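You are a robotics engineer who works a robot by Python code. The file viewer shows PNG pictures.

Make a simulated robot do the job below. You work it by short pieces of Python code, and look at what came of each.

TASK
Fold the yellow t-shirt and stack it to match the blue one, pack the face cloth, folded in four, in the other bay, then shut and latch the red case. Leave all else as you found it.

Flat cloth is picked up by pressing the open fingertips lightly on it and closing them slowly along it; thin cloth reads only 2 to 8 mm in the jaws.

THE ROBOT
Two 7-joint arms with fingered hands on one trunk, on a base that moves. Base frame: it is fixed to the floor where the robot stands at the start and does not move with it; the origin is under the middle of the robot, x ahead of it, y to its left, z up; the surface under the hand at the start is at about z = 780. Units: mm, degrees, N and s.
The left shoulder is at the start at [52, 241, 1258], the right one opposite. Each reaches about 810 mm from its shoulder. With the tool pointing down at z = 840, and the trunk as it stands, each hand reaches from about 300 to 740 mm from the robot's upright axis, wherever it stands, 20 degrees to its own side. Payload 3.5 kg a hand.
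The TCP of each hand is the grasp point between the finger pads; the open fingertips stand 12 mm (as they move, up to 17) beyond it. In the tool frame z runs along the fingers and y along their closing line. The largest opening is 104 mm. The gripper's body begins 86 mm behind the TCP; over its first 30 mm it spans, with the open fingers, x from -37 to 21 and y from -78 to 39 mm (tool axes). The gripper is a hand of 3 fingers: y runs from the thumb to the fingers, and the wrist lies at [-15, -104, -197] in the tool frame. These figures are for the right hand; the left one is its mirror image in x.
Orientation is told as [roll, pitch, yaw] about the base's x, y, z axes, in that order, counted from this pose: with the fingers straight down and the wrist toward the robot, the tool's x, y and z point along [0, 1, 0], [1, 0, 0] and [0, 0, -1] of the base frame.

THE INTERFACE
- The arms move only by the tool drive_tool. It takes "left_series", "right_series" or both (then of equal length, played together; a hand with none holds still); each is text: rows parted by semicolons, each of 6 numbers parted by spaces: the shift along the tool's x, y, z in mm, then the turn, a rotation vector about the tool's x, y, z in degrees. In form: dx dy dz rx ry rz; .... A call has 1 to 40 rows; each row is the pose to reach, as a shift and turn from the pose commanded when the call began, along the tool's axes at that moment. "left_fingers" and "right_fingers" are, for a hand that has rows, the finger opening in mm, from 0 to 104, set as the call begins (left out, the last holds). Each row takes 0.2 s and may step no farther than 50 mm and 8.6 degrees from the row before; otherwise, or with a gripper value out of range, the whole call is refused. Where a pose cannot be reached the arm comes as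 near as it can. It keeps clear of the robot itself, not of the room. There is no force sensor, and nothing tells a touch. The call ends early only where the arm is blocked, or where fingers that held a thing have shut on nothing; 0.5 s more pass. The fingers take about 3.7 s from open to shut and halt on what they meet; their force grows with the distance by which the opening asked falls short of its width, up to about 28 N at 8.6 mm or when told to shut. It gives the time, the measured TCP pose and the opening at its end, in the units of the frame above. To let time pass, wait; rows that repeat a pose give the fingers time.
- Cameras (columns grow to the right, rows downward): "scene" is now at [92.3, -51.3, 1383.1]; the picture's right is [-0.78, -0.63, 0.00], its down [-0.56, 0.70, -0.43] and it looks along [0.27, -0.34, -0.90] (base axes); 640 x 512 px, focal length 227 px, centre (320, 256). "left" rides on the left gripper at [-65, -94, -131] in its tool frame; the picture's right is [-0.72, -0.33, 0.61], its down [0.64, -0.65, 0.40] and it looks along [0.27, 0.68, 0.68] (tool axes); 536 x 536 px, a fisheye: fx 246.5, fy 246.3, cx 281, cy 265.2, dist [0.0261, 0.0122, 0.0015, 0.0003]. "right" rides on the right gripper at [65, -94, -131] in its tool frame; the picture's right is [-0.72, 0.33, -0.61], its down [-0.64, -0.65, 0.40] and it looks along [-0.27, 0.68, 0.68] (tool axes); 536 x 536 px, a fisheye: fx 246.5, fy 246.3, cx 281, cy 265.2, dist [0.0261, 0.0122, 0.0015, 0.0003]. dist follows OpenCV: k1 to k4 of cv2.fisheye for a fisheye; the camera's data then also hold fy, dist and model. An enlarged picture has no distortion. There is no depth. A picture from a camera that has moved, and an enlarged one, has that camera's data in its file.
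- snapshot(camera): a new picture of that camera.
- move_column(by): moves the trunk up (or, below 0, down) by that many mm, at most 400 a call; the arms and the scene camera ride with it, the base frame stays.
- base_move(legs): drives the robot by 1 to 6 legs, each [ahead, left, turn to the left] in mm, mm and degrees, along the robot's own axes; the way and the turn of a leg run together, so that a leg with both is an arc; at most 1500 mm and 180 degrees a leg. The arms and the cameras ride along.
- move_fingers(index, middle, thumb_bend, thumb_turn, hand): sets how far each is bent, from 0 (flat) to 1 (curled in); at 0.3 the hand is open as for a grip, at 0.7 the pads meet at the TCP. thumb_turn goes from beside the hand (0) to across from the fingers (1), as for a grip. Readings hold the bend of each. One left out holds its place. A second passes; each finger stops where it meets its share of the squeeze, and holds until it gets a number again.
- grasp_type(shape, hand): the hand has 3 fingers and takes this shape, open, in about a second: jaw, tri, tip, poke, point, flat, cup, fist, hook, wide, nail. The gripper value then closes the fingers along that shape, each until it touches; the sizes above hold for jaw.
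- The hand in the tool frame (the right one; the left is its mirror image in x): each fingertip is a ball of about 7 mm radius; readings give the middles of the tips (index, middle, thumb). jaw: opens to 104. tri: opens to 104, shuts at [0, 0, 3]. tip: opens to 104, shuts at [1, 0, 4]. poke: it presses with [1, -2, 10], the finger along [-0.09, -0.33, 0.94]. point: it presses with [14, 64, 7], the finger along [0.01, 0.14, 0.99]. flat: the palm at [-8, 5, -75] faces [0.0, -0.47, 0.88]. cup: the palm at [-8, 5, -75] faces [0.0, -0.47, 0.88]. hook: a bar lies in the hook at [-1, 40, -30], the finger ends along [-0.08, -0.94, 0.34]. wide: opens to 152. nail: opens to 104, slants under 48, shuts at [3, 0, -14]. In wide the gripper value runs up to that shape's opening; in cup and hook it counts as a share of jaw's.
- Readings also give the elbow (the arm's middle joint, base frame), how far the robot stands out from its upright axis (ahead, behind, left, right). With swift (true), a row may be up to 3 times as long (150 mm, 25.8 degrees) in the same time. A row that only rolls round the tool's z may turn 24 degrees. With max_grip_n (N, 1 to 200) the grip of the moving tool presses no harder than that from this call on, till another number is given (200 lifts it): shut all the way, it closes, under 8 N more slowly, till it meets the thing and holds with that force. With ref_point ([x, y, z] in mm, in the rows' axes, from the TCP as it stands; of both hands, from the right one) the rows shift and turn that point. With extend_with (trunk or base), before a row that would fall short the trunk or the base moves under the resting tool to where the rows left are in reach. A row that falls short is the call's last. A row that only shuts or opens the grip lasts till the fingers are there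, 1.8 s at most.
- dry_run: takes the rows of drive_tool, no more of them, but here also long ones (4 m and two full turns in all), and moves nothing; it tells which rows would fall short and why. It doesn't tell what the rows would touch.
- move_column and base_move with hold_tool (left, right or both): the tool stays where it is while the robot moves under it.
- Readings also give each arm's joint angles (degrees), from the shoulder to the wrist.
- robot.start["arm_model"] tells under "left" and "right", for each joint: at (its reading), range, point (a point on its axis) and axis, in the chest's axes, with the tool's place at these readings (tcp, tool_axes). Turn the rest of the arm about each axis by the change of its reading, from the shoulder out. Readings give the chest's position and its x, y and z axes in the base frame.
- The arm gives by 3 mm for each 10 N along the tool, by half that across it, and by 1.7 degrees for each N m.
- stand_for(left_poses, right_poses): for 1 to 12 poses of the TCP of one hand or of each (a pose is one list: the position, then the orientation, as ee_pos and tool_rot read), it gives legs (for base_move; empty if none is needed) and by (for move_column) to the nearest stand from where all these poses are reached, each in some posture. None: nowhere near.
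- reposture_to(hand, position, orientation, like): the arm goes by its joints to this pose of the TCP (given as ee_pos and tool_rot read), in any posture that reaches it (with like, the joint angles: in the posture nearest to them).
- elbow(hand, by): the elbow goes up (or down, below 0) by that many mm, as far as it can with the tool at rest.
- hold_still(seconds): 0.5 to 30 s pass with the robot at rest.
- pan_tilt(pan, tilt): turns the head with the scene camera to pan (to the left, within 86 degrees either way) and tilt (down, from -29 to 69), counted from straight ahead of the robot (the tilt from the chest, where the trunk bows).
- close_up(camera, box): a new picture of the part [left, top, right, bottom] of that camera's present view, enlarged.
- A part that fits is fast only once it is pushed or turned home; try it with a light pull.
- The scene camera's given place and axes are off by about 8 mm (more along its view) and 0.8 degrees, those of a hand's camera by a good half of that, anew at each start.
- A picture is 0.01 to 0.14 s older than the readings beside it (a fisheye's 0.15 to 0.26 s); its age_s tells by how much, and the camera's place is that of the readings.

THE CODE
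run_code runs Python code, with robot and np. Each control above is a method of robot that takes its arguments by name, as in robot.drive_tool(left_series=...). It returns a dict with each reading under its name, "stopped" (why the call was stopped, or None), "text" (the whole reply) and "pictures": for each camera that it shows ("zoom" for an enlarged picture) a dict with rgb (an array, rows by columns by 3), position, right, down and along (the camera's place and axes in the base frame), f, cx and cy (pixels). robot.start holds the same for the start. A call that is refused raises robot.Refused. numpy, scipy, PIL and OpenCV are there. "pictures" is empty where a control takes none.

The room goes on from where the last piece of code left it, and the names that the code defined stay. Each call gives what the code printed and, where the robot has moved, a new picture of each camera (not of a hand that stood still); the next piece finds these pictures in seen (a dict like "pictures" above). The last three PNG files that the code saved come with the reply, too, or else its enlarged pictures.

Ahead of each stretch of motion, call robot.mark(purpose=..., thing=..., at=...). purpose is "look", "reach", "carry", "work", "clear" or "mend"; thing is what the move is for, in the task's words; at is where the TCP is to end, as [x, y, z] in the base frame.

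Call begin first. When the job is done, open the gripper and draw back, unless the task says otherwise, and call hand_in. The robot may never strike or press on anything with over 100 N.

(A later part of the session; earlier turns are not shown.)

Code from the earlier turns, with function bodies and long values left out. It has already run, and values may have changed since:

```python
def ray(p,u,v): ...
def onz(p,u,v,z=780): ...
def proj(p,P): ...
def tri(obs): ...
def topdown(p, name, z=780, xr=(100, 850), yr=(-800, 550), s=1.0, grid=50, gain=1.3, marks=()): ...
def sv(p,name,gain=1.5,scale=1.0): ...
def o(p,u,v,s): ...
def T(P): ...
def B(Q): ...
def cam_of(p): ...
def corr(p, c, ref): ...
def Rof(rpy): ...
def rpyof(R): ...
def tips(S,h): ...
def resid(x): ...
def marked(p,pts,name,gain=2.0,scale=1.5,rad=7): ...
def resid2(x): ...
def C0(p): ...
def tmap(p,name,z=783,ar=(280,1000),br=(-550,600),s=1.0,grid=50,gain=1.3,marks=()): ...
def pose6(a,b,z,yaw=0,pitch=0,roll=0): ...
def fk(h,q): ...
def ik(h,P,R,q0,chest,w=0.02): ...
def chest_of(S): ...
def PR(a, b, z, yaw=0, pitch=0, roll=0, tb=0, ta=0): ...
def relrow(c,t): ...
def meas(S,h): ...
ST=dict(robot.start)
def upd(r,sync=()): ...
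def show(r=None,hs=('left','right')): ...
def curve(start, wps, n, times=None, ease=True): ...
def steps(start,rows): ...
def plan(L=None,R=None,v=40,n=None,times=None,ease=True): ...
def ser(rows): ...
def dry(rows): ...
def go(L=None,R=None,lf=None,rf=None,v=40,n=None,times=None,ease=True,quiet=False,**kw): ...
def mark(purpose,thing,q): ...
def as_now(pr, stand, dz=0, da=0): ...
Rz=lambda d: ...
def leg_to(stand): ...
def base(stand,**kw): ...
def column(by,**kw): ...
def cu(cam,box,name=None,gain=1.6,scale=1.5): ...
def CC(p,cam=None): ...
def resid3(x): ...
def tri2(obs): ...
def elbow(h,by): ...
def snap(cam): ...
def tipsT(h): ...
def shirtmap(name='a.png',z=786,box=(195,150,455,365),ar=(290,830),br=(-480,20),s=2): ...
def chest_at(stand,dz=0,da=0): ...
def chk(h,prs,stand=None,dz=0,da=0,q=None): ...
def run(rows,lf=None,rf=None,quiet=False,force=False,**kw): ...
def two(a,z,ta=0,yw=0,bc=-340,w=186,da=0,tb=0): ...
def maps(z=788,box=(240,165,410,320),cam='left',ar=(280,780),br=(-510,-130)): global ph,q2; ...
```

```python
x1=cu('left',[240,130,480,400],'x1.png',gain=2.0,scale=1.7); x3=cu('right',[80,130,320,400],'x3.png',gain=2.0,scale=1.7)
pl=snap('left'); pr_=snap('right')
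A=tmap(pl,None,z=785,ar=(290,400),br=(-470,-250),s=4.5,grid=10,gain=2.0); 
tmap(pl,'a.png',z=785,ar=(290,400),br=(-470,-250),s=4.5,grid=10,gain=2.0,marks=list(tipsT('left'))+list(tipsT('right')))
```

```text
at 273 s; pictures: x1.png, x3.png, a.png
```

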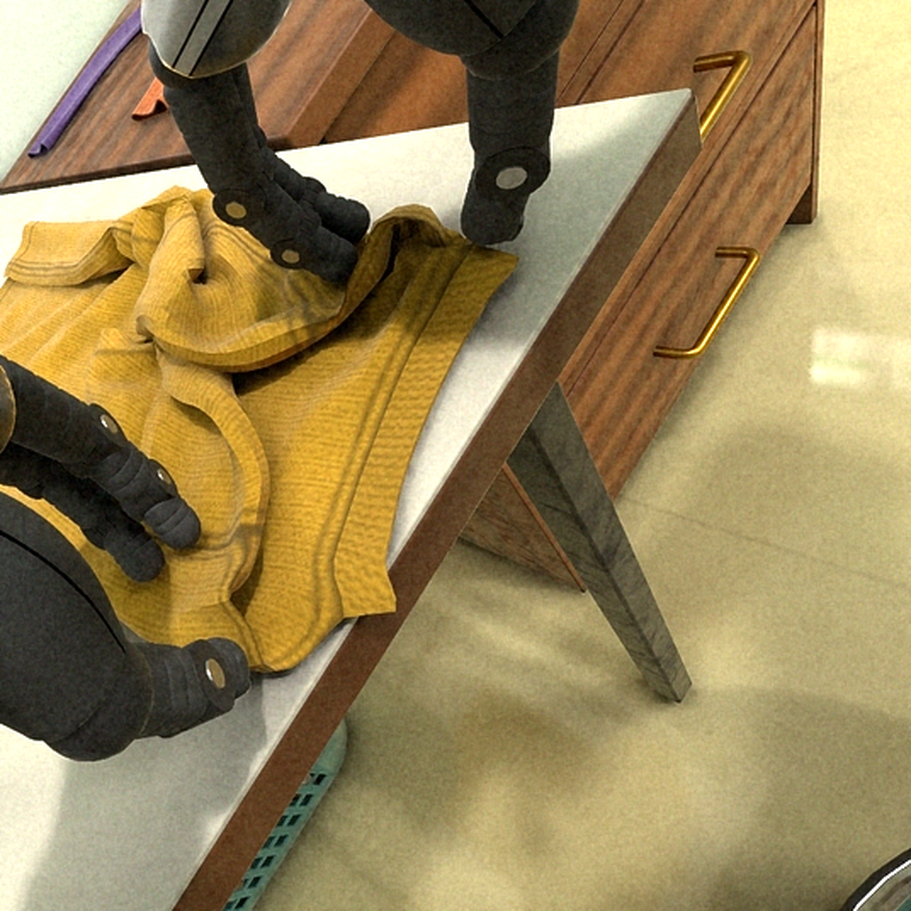

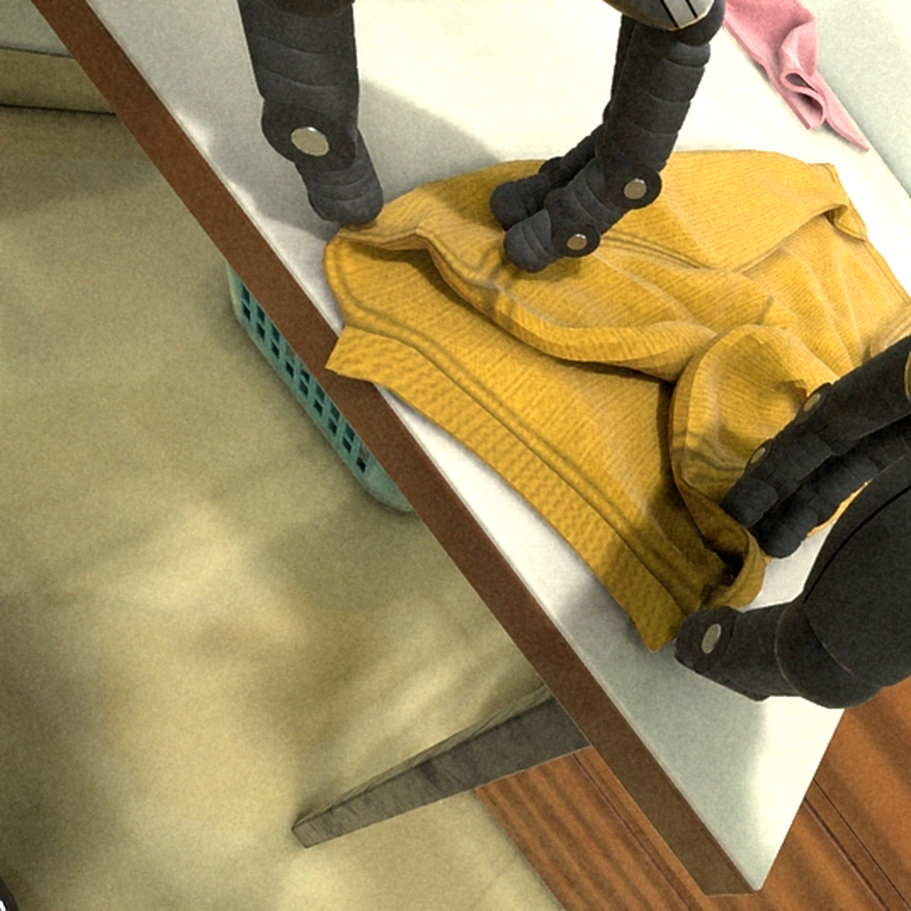

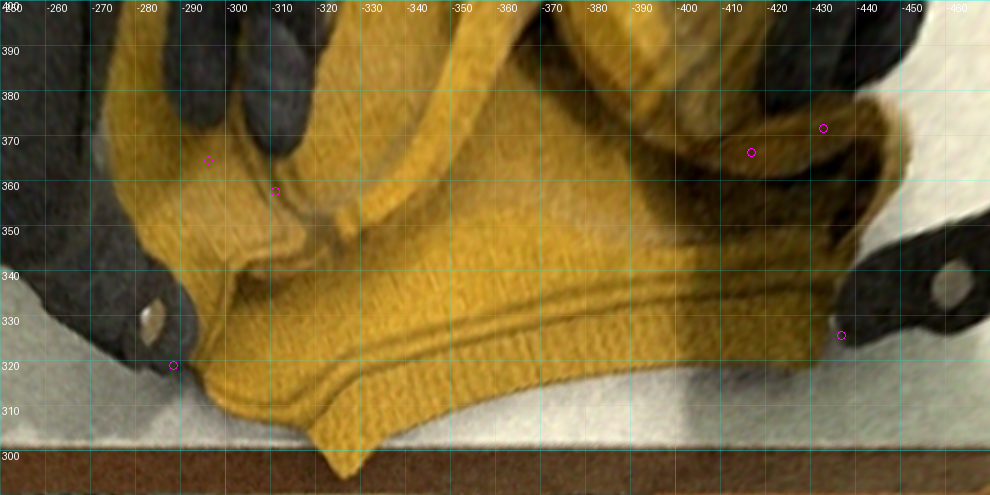

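```python
kl=dict(yaw=-24,pitch=-5); kr=dict(yaw=19,pitch=-5)
go([PR(339,-303,801,**kl),PR(339,-304,792,**kl)],[PR(353,-422,801,**kr),PR(354,-421,792,**kr)],n=3,quiet=True)
print(tipsT('left'),tipsT('right'))
go([PR(347,-306,792,-24,pitch=-2)],[PR(362,-419.5,792,19,pitch=-2)],lf=0,rf=0,n=6,ease=False)
go([PR(354,-302,825,-24)],[PR(364,-424,825,18)],n=3)
print(ST['left_fingertips'],ST['right_fingertips'])
```

```text
[[ 356.8 -318.9  792.6]
 [ 363.5 -304.1  792.2]
 [ 318.1 -296.   789.2]] [[ 373.  -408.4  793.3]
 [ 378.6 -424.3  793.5]
 [ 332.5 -428.8  789.4]]
left tcp [ 347.2 -306.9  794.9] err [ 0.2 -0.9  2.9] rpyT [  0.   -2.3 -24. ] w 0.0 elbow [210.1  19.5 915. ] q [44, 24, -72, 127, 9, -88, 56]
right tcp [ 362.4 -419.   795.2] err [0.4 0.5 3.2] rpyT [-0.3 -2.5 19.3] w 0.0 elbow [ 199.9 -741.8  962. ] q [48, 42, -73, 133, 14, -81, 62]
t 276.0 base [ -41.2 -323. ] -0.1 chest [  23.  -320.2 1151. ] travel [-245.0, 509.0]
left tcp [ 353.6 -302.5  825.8] err [-0.4 -0.5  0.8] rpyT [  0.    0.2 -24. ] w 0.0 elbow [226.7  12.9 925. ] q [47, 23, -68, 128, 16, -94, 54]
right tcp [ 364.2 -424.6  825.4] err [ 0.2 -0.6  0.4] rpyT [-0.1 -0.3 18.5] w 0.0 elbow [ 214.7 -742.6  977. ] q [53, 42, -71, 136, 22, -86, 62]
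t 277.2 base [ -41.2 -323. ] -0.1 chest [  23.3 -320.4 1151.6] travel [-245.0, 509.0]
[[-6.5, 3.8, 4.0], [11.0, 0.7, 3.4], [-0.8, -11.5, 4.2]] [[5.6, 2.2, 3.4], [-10.1, 4.8, 4.5], [-1.2, -12.8, 3.7]]
at 277 s; pictures: scene, right, left
```

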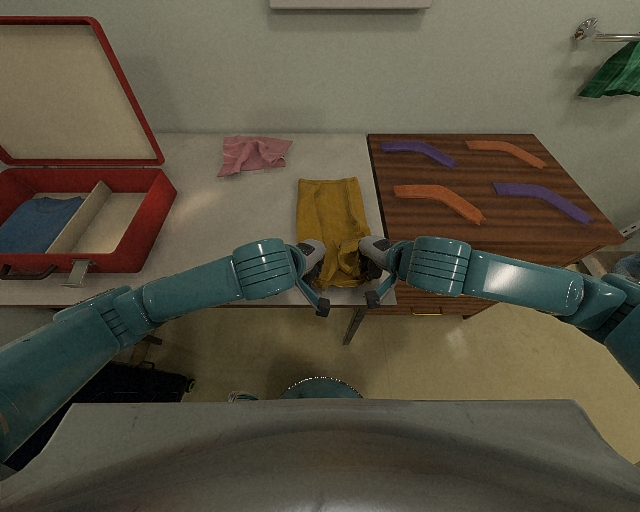

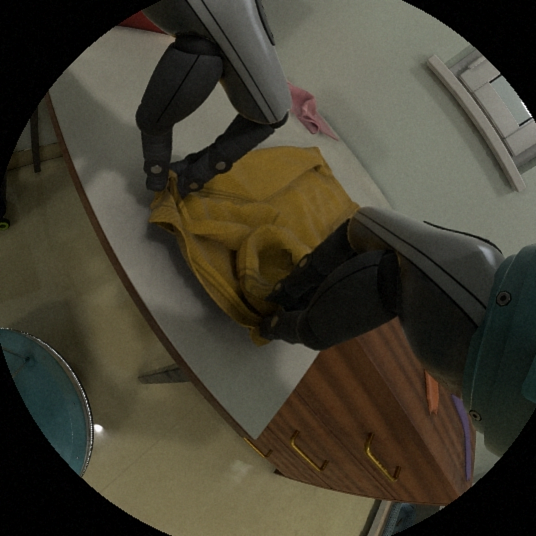

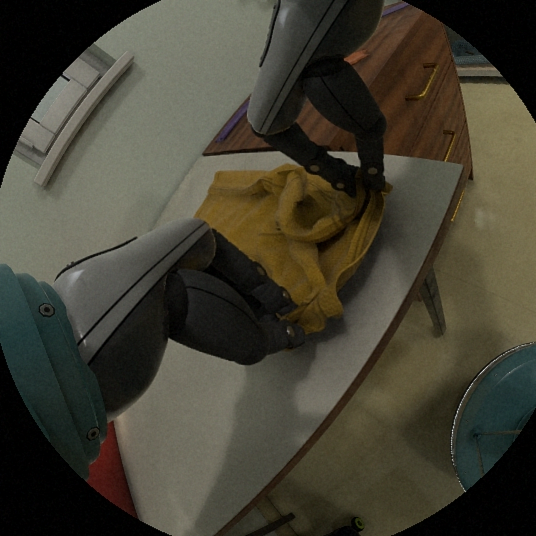

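```python
x1=cu('left',[240,130,480,400],'x1.png',gain=2.0,scale=1.7); x3=cu('right',[80,130,320,400],'x3.png',gain=2.0,scale=1.7); q2=cu('scene',[270,165,400,315],'q2.png',gain=1.7,scale=1.8)
```

```text
at 278 s; pictures: x1.png, x3.png, q2.png
```

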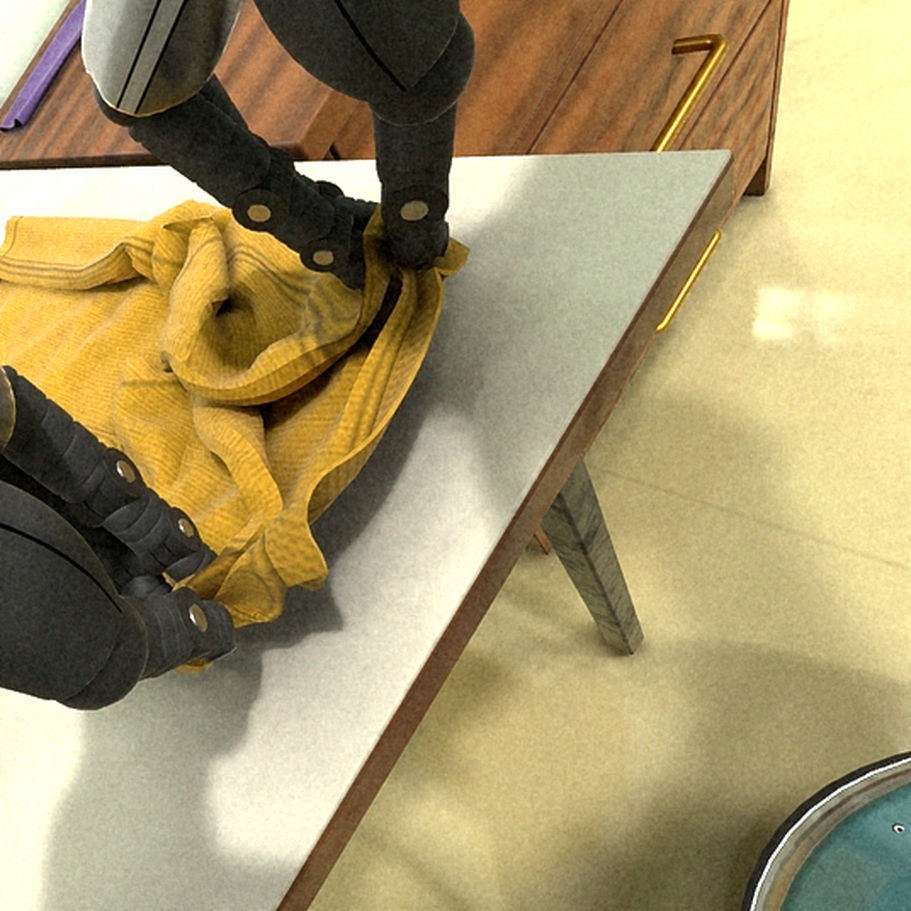

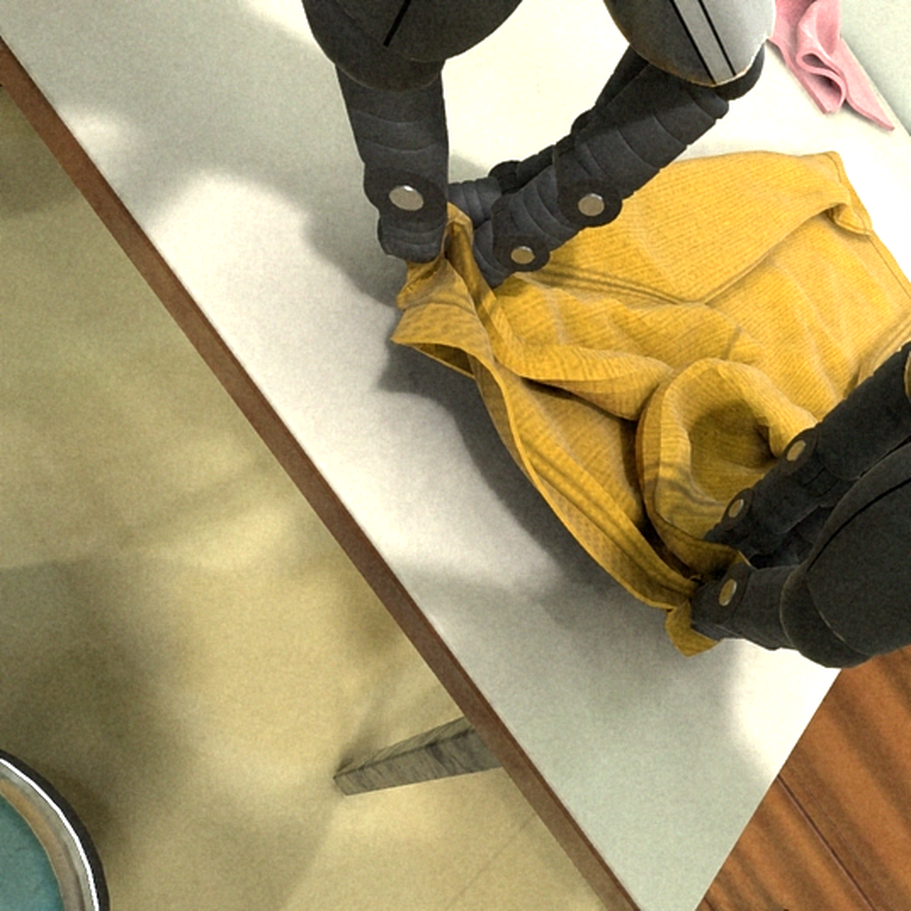

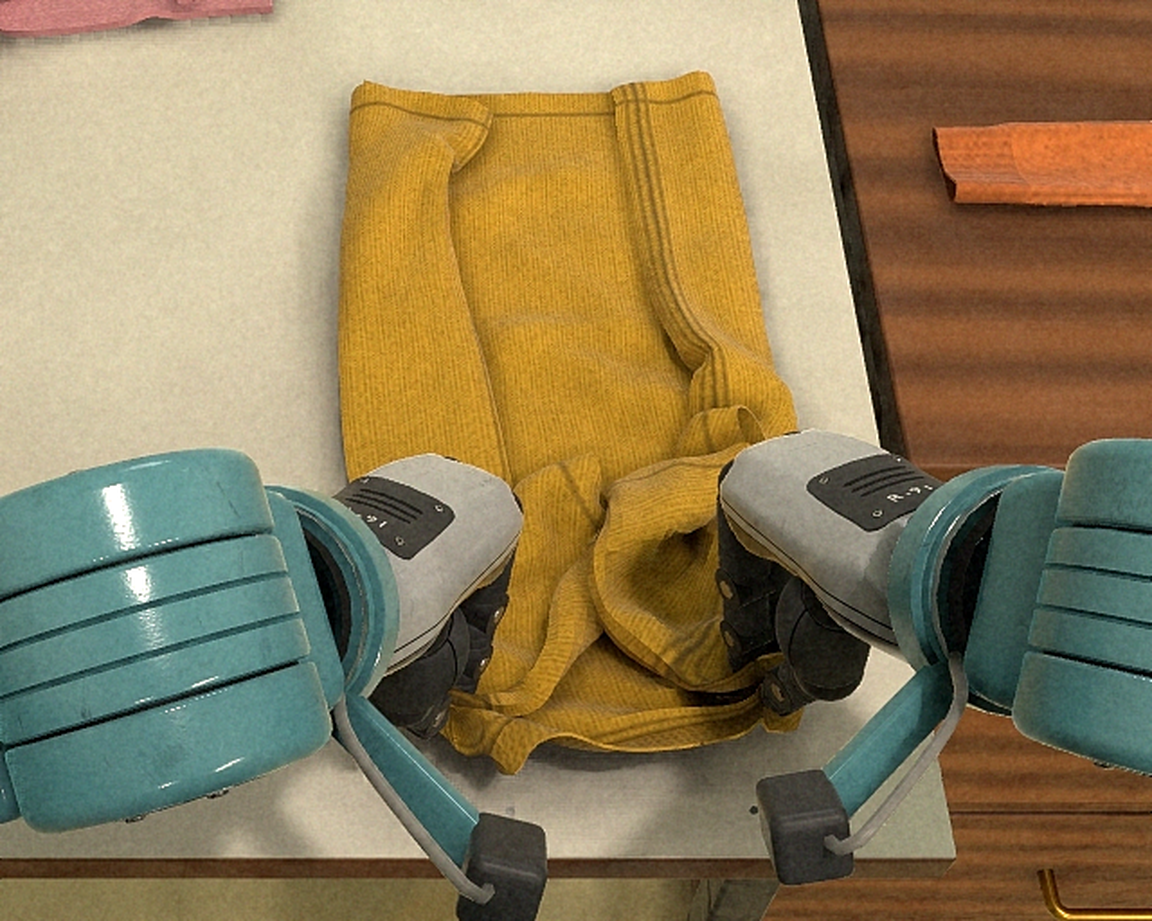

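```python
mark('mend','yellow t-shirt',(678,-351,815))
def pair(a,z,bc,w,yl,yr,ta=0,tl=0,tr=0,da=0):
    return PR(a+da,bc+w/2,z,yl,ta=ta,tb=tl),PR(a-da,bc-w/2,z,yr,ta=ta,tb=tr)
W=[pair(405,880,-361,126,-22,18,da=-4),pair(472,940,-357,129,-18,18,tl=-2,tr=2,da=-2)]
go([w[0] for w in W],[w[1] for w in W],v=26)
r=base((50,-323,0))
W=[pair(625,885,-352,130,-14,14,ta=8,tl=-5,tr=5),pair(672,822,-351,130,-12,12,ta=18,tl=-6,tr=6)]
chk('left',[w[0] for w in W]); chk('right',[w[1] for w in W])
```

```text
left tcp [ 470.1 -293.   940.2] err [ 0.1 -0.5  0.2] rpyT [ -1.7  -0.9 -18. ] w 0.0 elbow [294.1 -14.  990. ] q [65, 17, -52, 113, 33, -99, 47]
right tcp [ 473.5 -421.2  940.7] err [-0.5  0.3  0.7] rpyT [ 1.8 -1.  18.2] w 0.0 elbow [ 277.4 -714.6 1032. ] q [70, 35, -57, 119, 45, -88, 50]
t 280.4 base [ -41.2 -323. ] -0.1 chest [  23.5 -320.3 1150.6] travel [-245.0, 509.0]
left tcp [ 559.8 -290.8  939.9] err [0. 0. 0.] rpyT [ -1.9  -0.5 -17.8] w 0.0 elbow [382.4 -12.9 991. ] q [65, 17, -52, 113, 33, -99, 47]
right tcp [ 564.1 -418.7  940.2] err [0. 0. 0.] rpyT [ 1.8 -1.  18.4] w 0.0 elbow [ 368.9 -713.6 1032. ] q [70, 35, -57, 119, 45, -88, 50]
t 281.8 base [  51.6 -324.2] 0.2 chest [ 113.9 -319.9 1150.6] travel [-245.0, 509.0]
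   left err 0.0 q [65, 13, -50, 90, 36, -87, 40] elbow [386.5 -30.5 989.3] wrist [ 555.2 -230.  1089.7] cam [ 537.8 -315.8 1032.6]
   left err 0.0 q [69, 4, -49, 57, 41, -78, 28] elbow [ 402.   -79.9 1008.6] wrist [ 637.4 -229.1 1035.5] cam [ 613.4 -316.1  982.9]
   right err 0.0 q [70, 28, -58, 95, 48, -80, 43] elbow [ 381.2 -681.6 1019.3] wrist [ 555.2 -473.9 1089.7] cam [ 537.8 -388.2 1032.6]
   right err 0.0 q [72, 17, -58, 64, 54, -74, 30] elbow [ 402.  -623.6 1019.3] wrist [ 637.3 -472.8 1035.5] cam [ 613.4 -385.9  982.9]
at 282 s; pictures: scene, right, left
```

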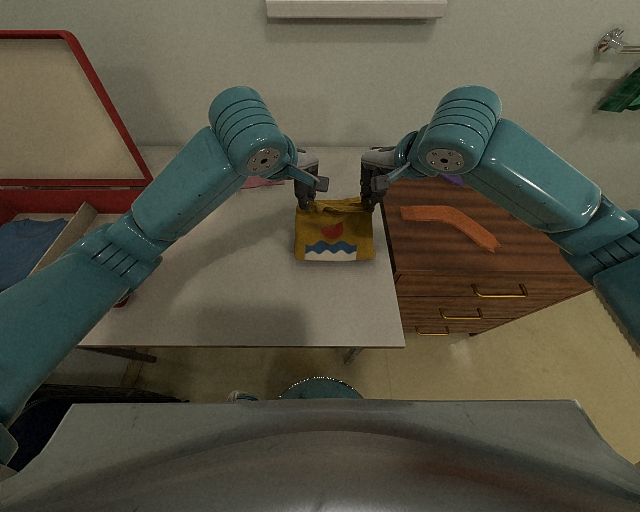

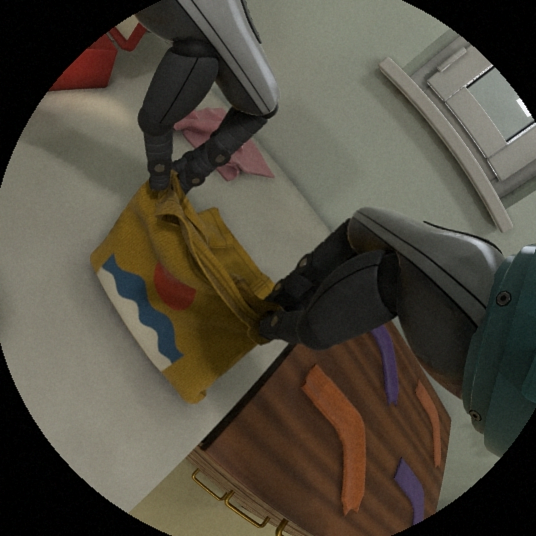

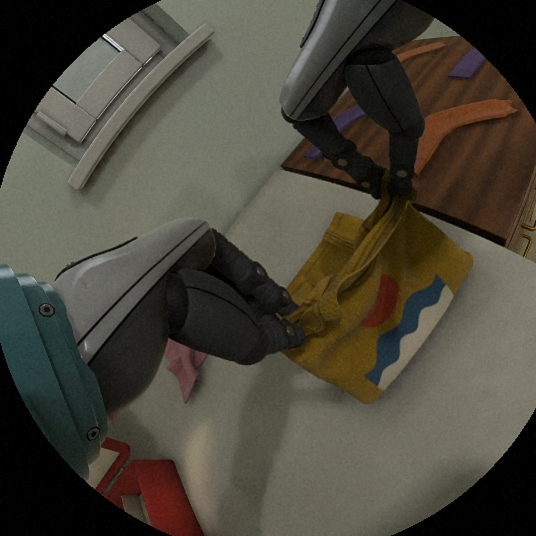

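```python
x1=cu('left',[260,160,500,420],'x1.png',gain=2.0,scale=1.7); x3=cu('right',[70,160,310,420],'x3.png',gain=2.0,scale=1.7); q2=cu('scene',[280,180,390,270],'q2.png',gain=1.7,scale=1.6)
```

```text
at 284 s; pictures: x1.png, x3.png, q2.png
```

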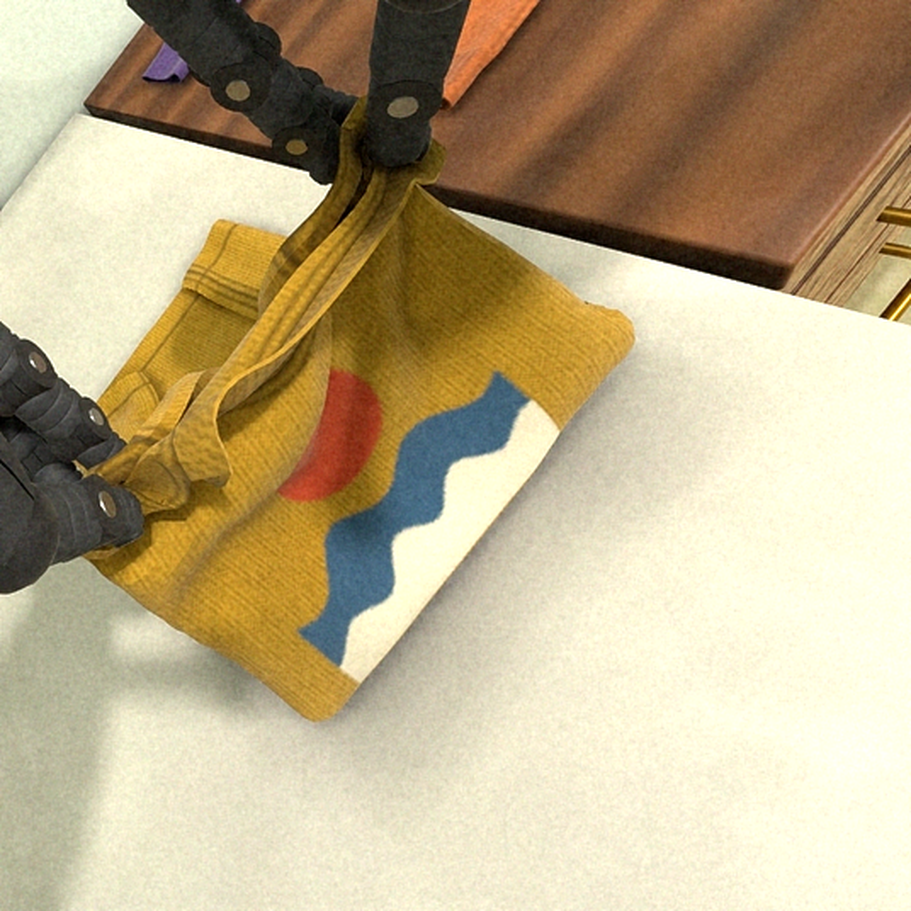

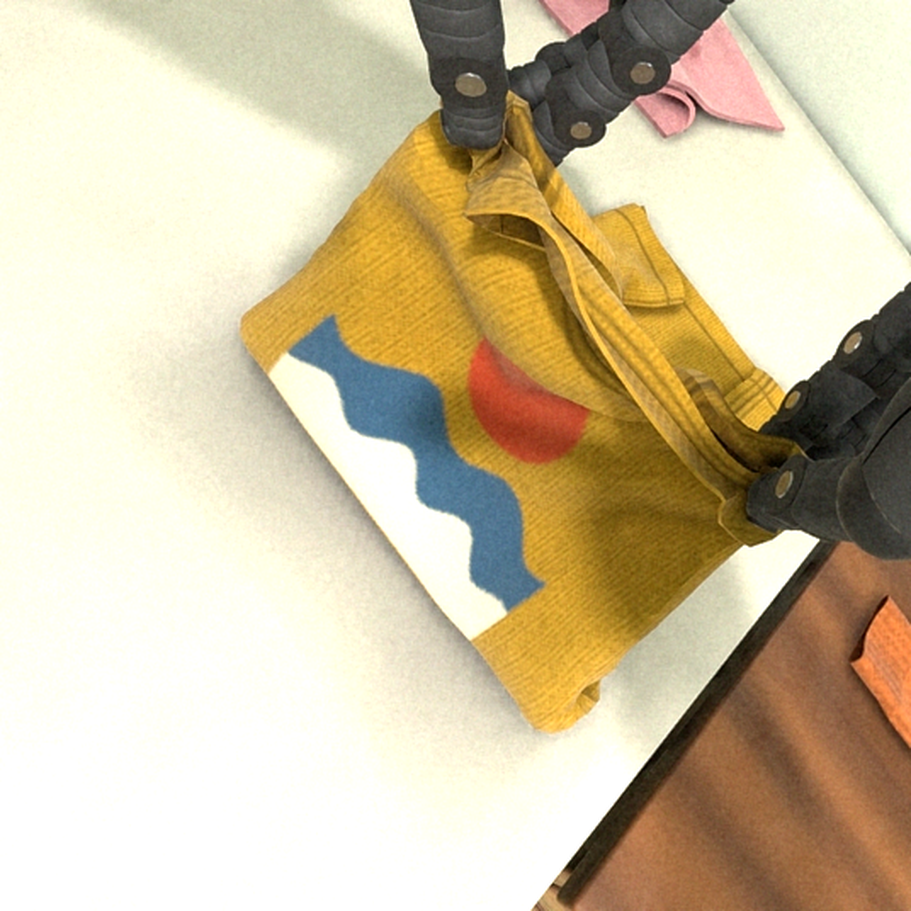

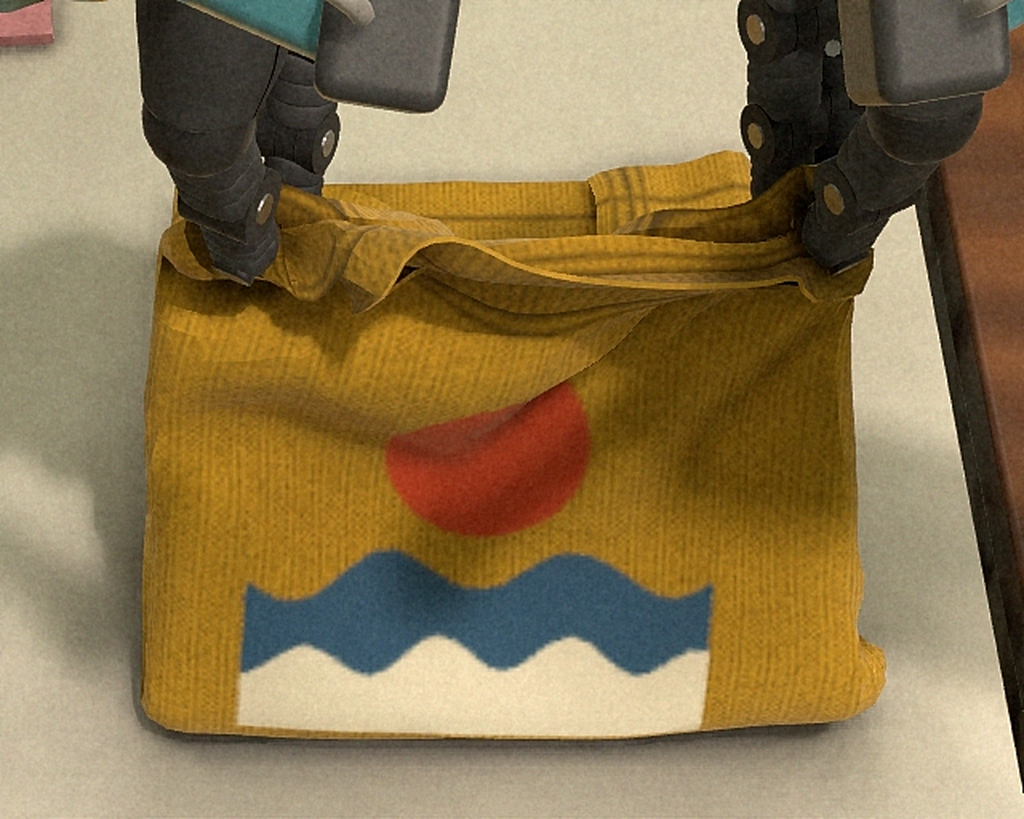

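```python
import inspect
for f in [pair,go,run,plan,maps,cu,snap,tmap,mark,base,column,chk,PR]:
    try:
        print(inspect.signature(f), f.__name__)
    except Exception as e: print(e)
show()
p=snap('scene')
from PIL import Image
Image.fromarray(p['rgb']).resize((1280,1024)).save('s.png')
```

```text
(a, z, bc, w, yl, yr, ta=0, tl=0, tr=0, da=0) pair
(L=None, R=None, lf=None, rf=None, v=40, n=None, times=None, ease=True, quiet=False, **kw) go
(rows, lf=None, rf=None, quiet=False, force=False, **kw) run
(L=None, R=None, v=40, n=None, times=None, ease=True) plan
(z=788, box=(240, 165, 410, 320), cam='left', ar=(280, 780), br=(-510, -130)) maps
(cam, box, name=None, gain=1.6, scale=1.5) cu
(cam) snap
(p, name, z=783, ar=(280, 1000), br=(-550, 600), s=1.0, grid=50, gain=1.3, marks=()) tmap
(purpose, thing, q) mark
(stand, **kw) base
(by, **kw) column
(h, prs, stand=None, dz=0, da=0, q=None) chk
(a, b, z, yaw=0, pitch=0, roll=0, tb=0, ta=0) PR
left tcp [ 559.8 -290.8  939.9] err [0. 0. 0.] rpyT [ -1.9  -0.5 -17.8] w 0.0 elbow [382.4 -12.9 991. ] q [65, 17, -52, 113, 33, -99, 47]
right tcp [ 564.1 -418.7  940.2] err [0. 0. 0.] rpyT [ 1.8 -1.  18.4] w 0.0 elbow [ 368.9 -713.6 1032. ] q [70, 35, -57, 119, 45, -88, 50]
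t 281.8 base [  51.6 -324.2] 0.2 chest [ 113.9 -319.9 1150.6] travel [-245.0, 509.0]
at 284 s; pictures: s.png
```

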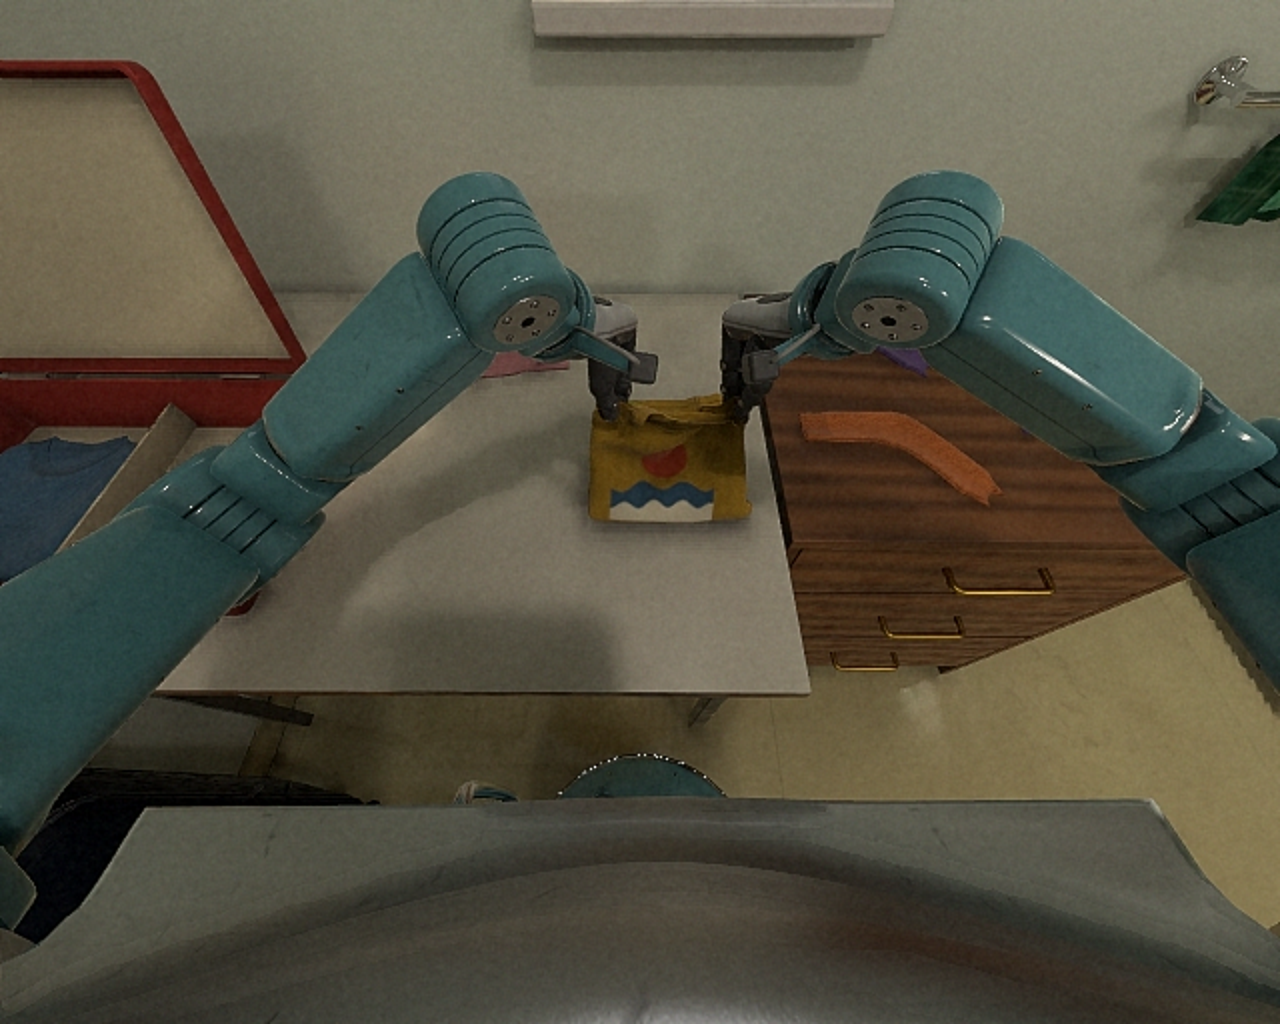

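```python
mark('work','yellow t-shirt',(672,-351,822))
W=[pair(625,885,-352,130,-14,14,ta=8,tl=-5,tr=5),pair(668,824,-351,130,-12,12,ta=18,tl=-6,tr=6)]
go(L=[w[0] for w in W],R=[w[1] for w in W],v=30)
print(ST['left_fingertips'],ST['right_fingertips'])
maps(z=795,box=(250,150,420,300),ar=(430,800),br=(-510,-190))
```

```text
left tcp [ 668.  -286.7  824.4] err [ 0.  -0.7  0.4] rpyT [ -9.6  16.2 -12.4] w 0.0 elbow [ 400.2  -76.5 1006. ] q [69, 4, -49, 59, 41, -78, 29]
right tcp [ 667.7 -415.8  824.4] err [-0.3  0.2  0.4] rpyT [ 9.6 16.3 12.4] w 0.0 elbow [ 400.6 -627.  1019. ] q [71, 18, -58, 66, 54, -75, 31]
t 285.4 base [  52.  -324.2] 0.2 chest [ 113.6 -319.9 1150.7] travel [-245.0, 509.0]
[[-6.5, 3.8, 4.0], [10.7, -0.5, 3.1], [-1.2, -10.8, 2.6]] [[5.6, 2.2, 3.4], [-10.1, 4.8, 4.5], [-1.0, -13.3, 4.4]]
at 285 s; pictures: scene, right, left, q2.png, a.png, b.png
```

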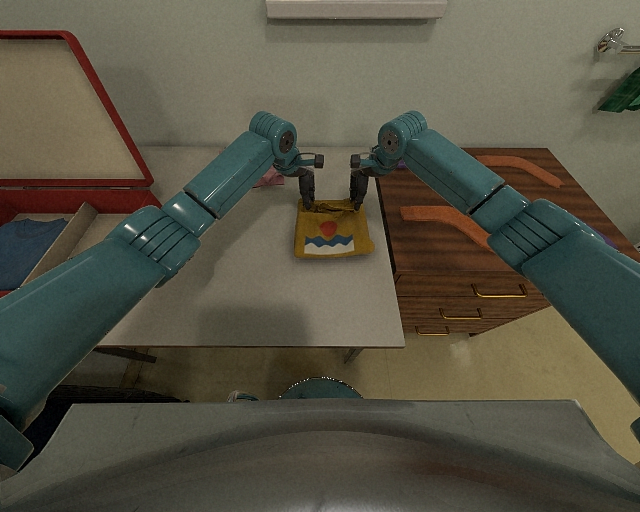

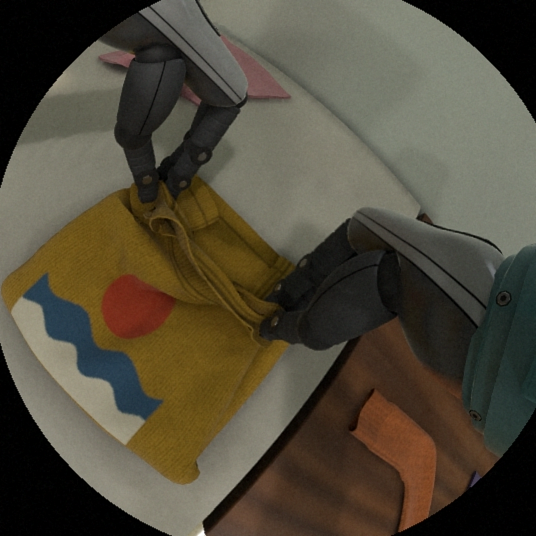

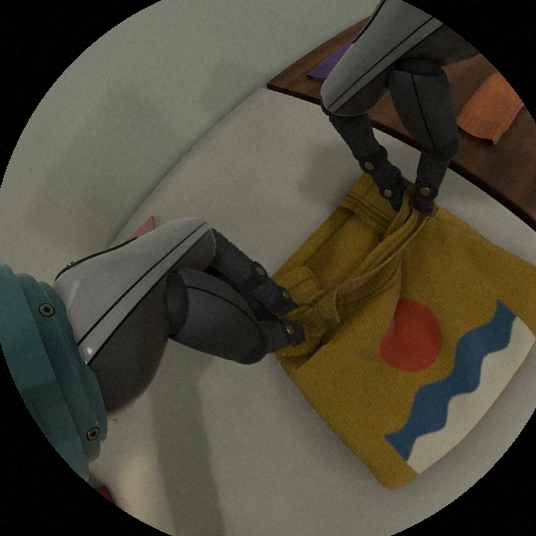

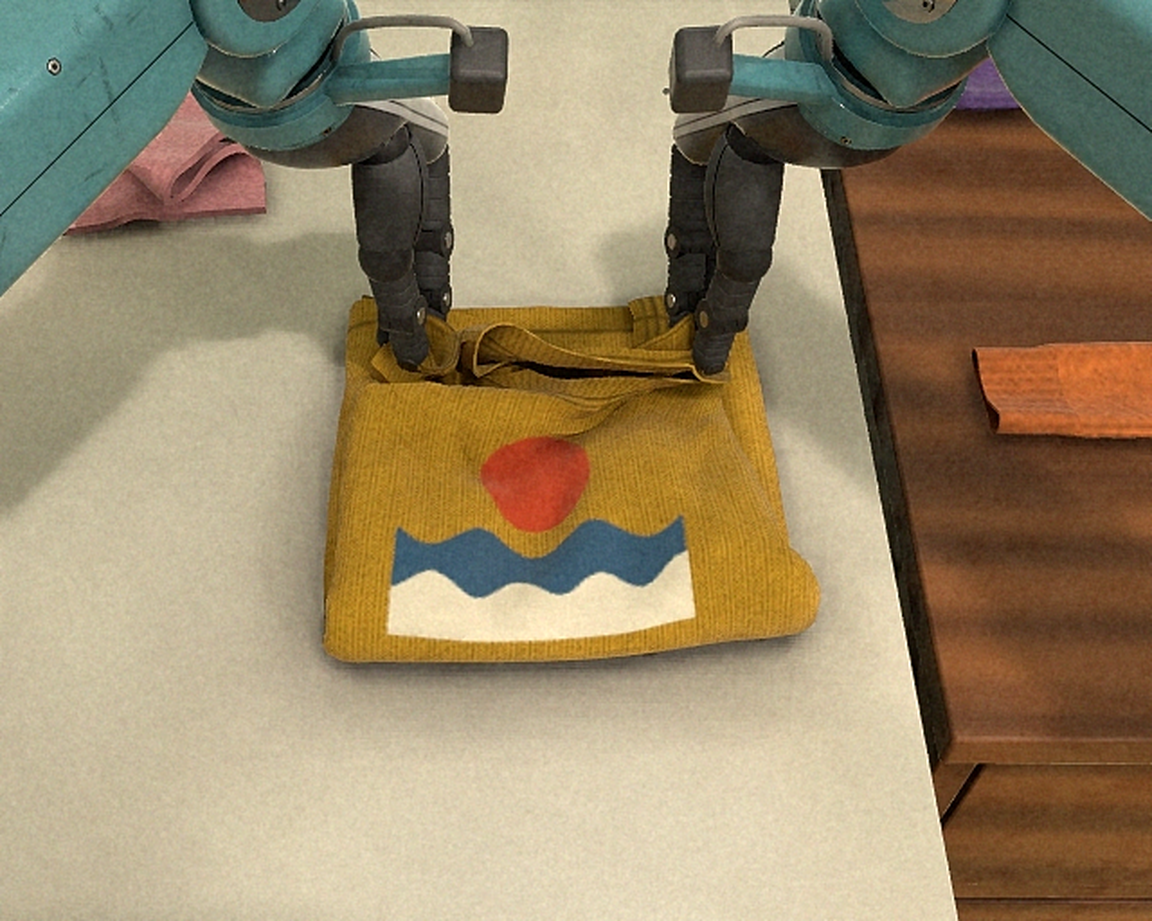

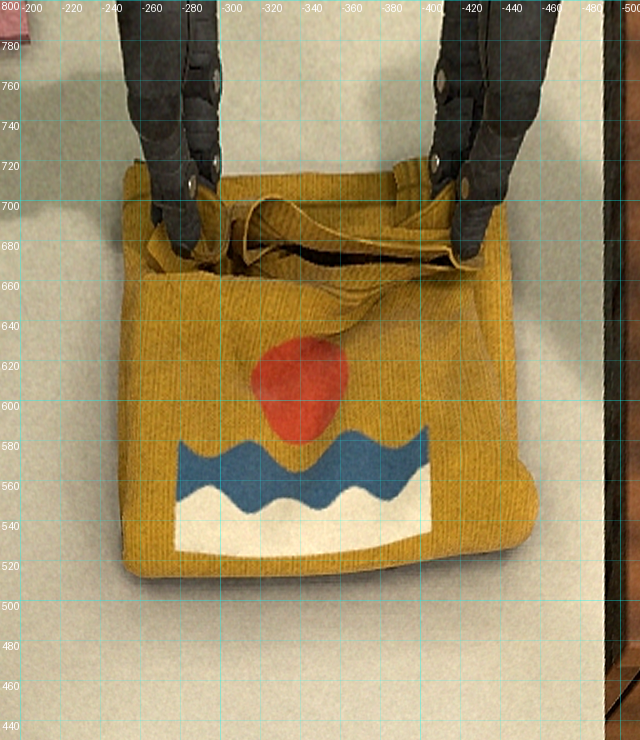

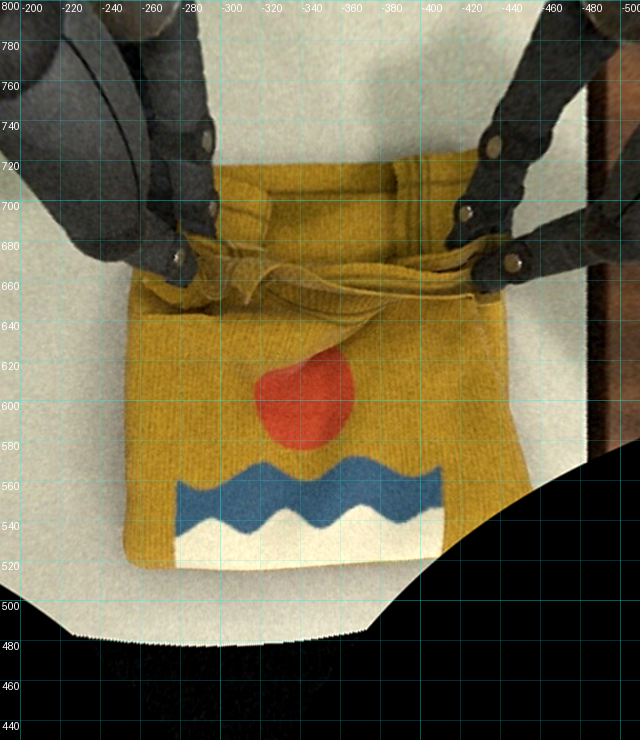

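```python
p1=cu('right',(100,140,320,360),'r.png',1.8)
p2=cu('left',(250,160,470,380),'l.png',1.8)
p3=cu('scene',(290,185,380,235),'s.png',1.8)
```

```text
at 285 s; pictures: r.png, l.png, s.png
```

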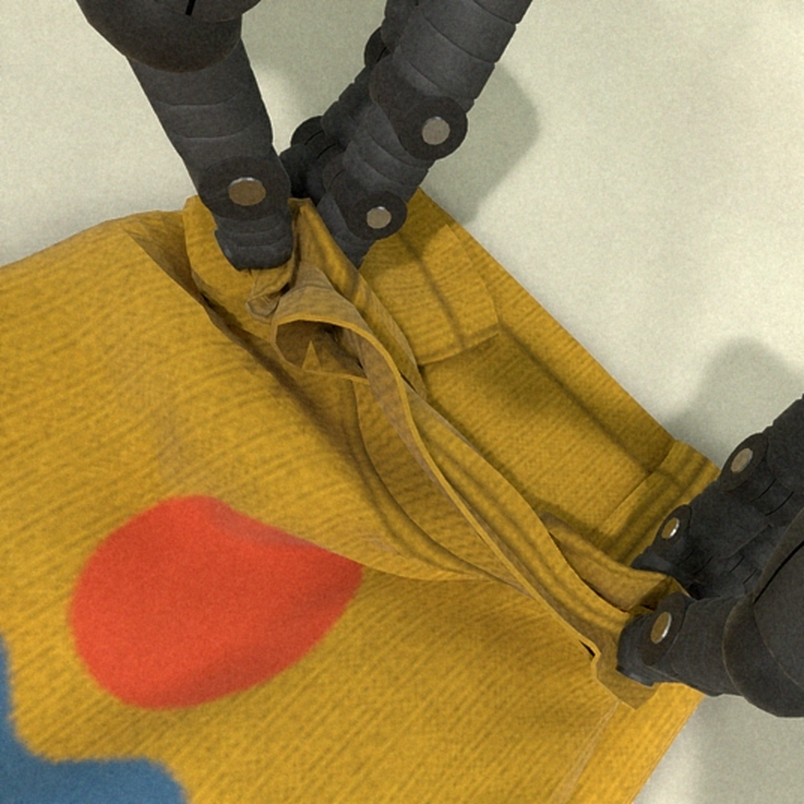

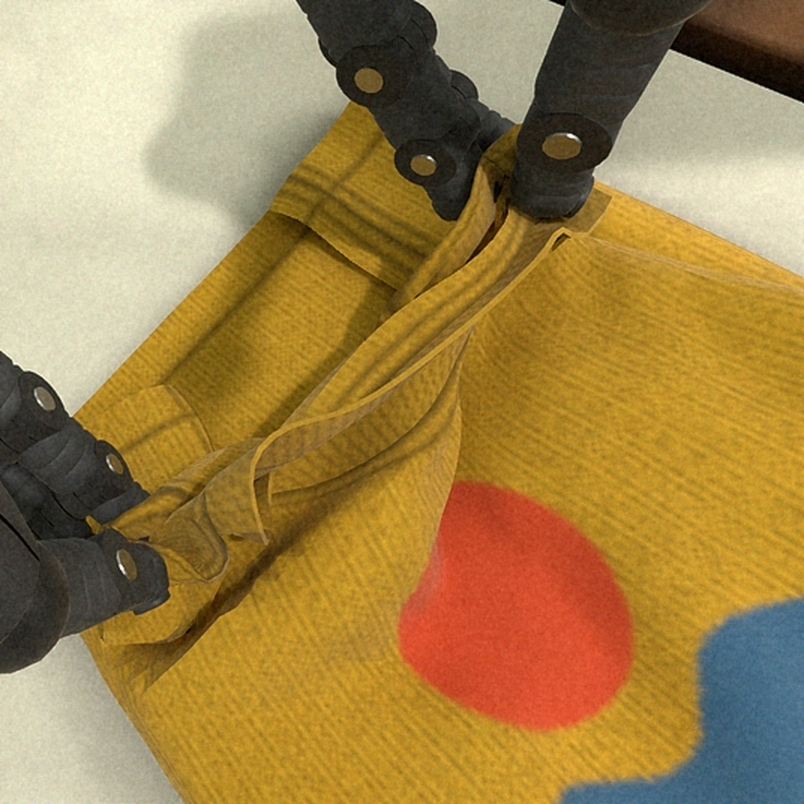

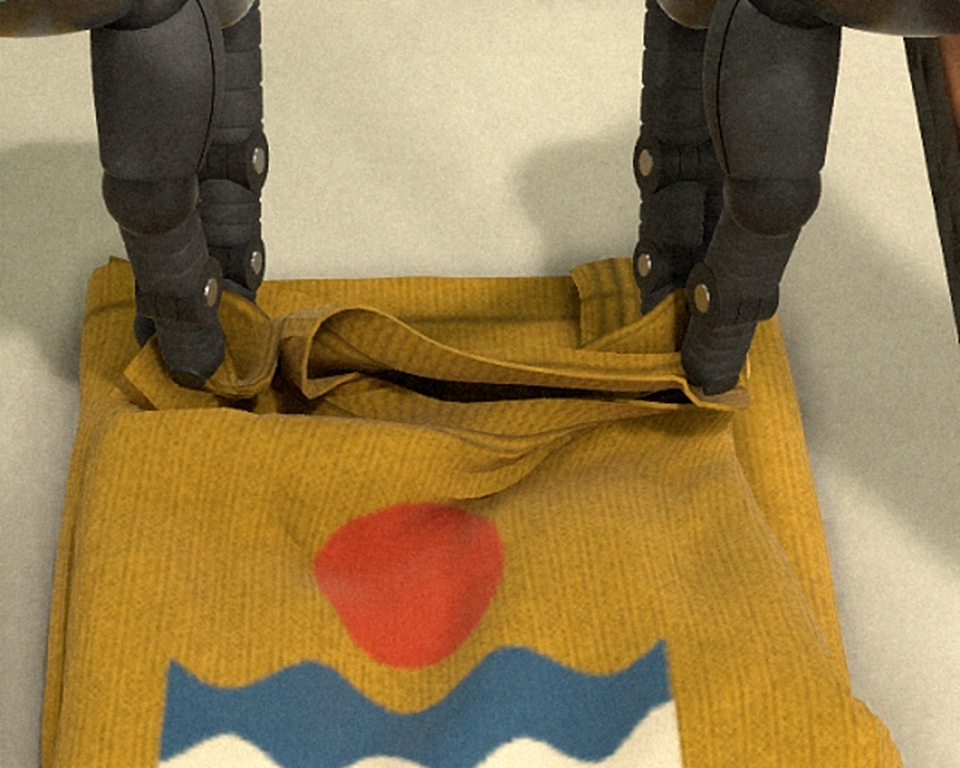

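```python
L=PR(683,-285,816,yaw=-12,tb=-6,ta=16); R=PR(671,-417,816,yaw=12,tb=6,ta=16)
go(L=[L],R=[R],n=3,quiet=True)
mark('clear','yellow t-shirt',(660,-351,835))
L2=PR(674,-283,822,yaw=-12,tb=-6,ta=10); R2=PR(662,-419,822,yaw=12,tb=6,ta=10)
L3=PR(662,-282,836,yaw=-10,tb=-6,ta=0); R3=PR(652,-420,836,yaw=10,tb=6,ta=0)
go(L=[L2,L3],R=[R2,R3],lf=60,rf=60,n=10)
print(tipsT('left'),tipsT('right'))
maps(z=800,box=(280,175,390,270),ar=(480,780),br=(-490,-210))
```

```text
left tcp [ 661.9 -281.7  836.5] err [-0.1  0.3  0.5] rpyT [-5.9 -1.2 -9.9] w 59.0 elbow [373.  -30.3 969. ] q [60, 14, -53, 84, 26, -74, 43]
right tcp [ 652.1 -419.8  836.5] err [0.1 0.2 0.5] rpyT [ 6.  -1.1 10. ] w 59.4 elbow [ 366.2 -680.   994. ] q [64, 28, -60, 93, 36, -69, 47]
t 288.8 base [  52.  -324.2] 0.2 chest [ 113.7 -319.8 1150.8] travel [-245.0, 509.0]
[[ 697.5 -293.9  833.8]
 [ 700.6 -278.4  832.1]
 [ 624.5 -275.4  832.4]] [[ 687.5 -406.8  833.6]
 [ 691.  -424.4  831.5]
 [ 614.9 -425.5  832.5]]
at 289 s; pictures: scene, right, left, q2.png, a.png, b.png
```

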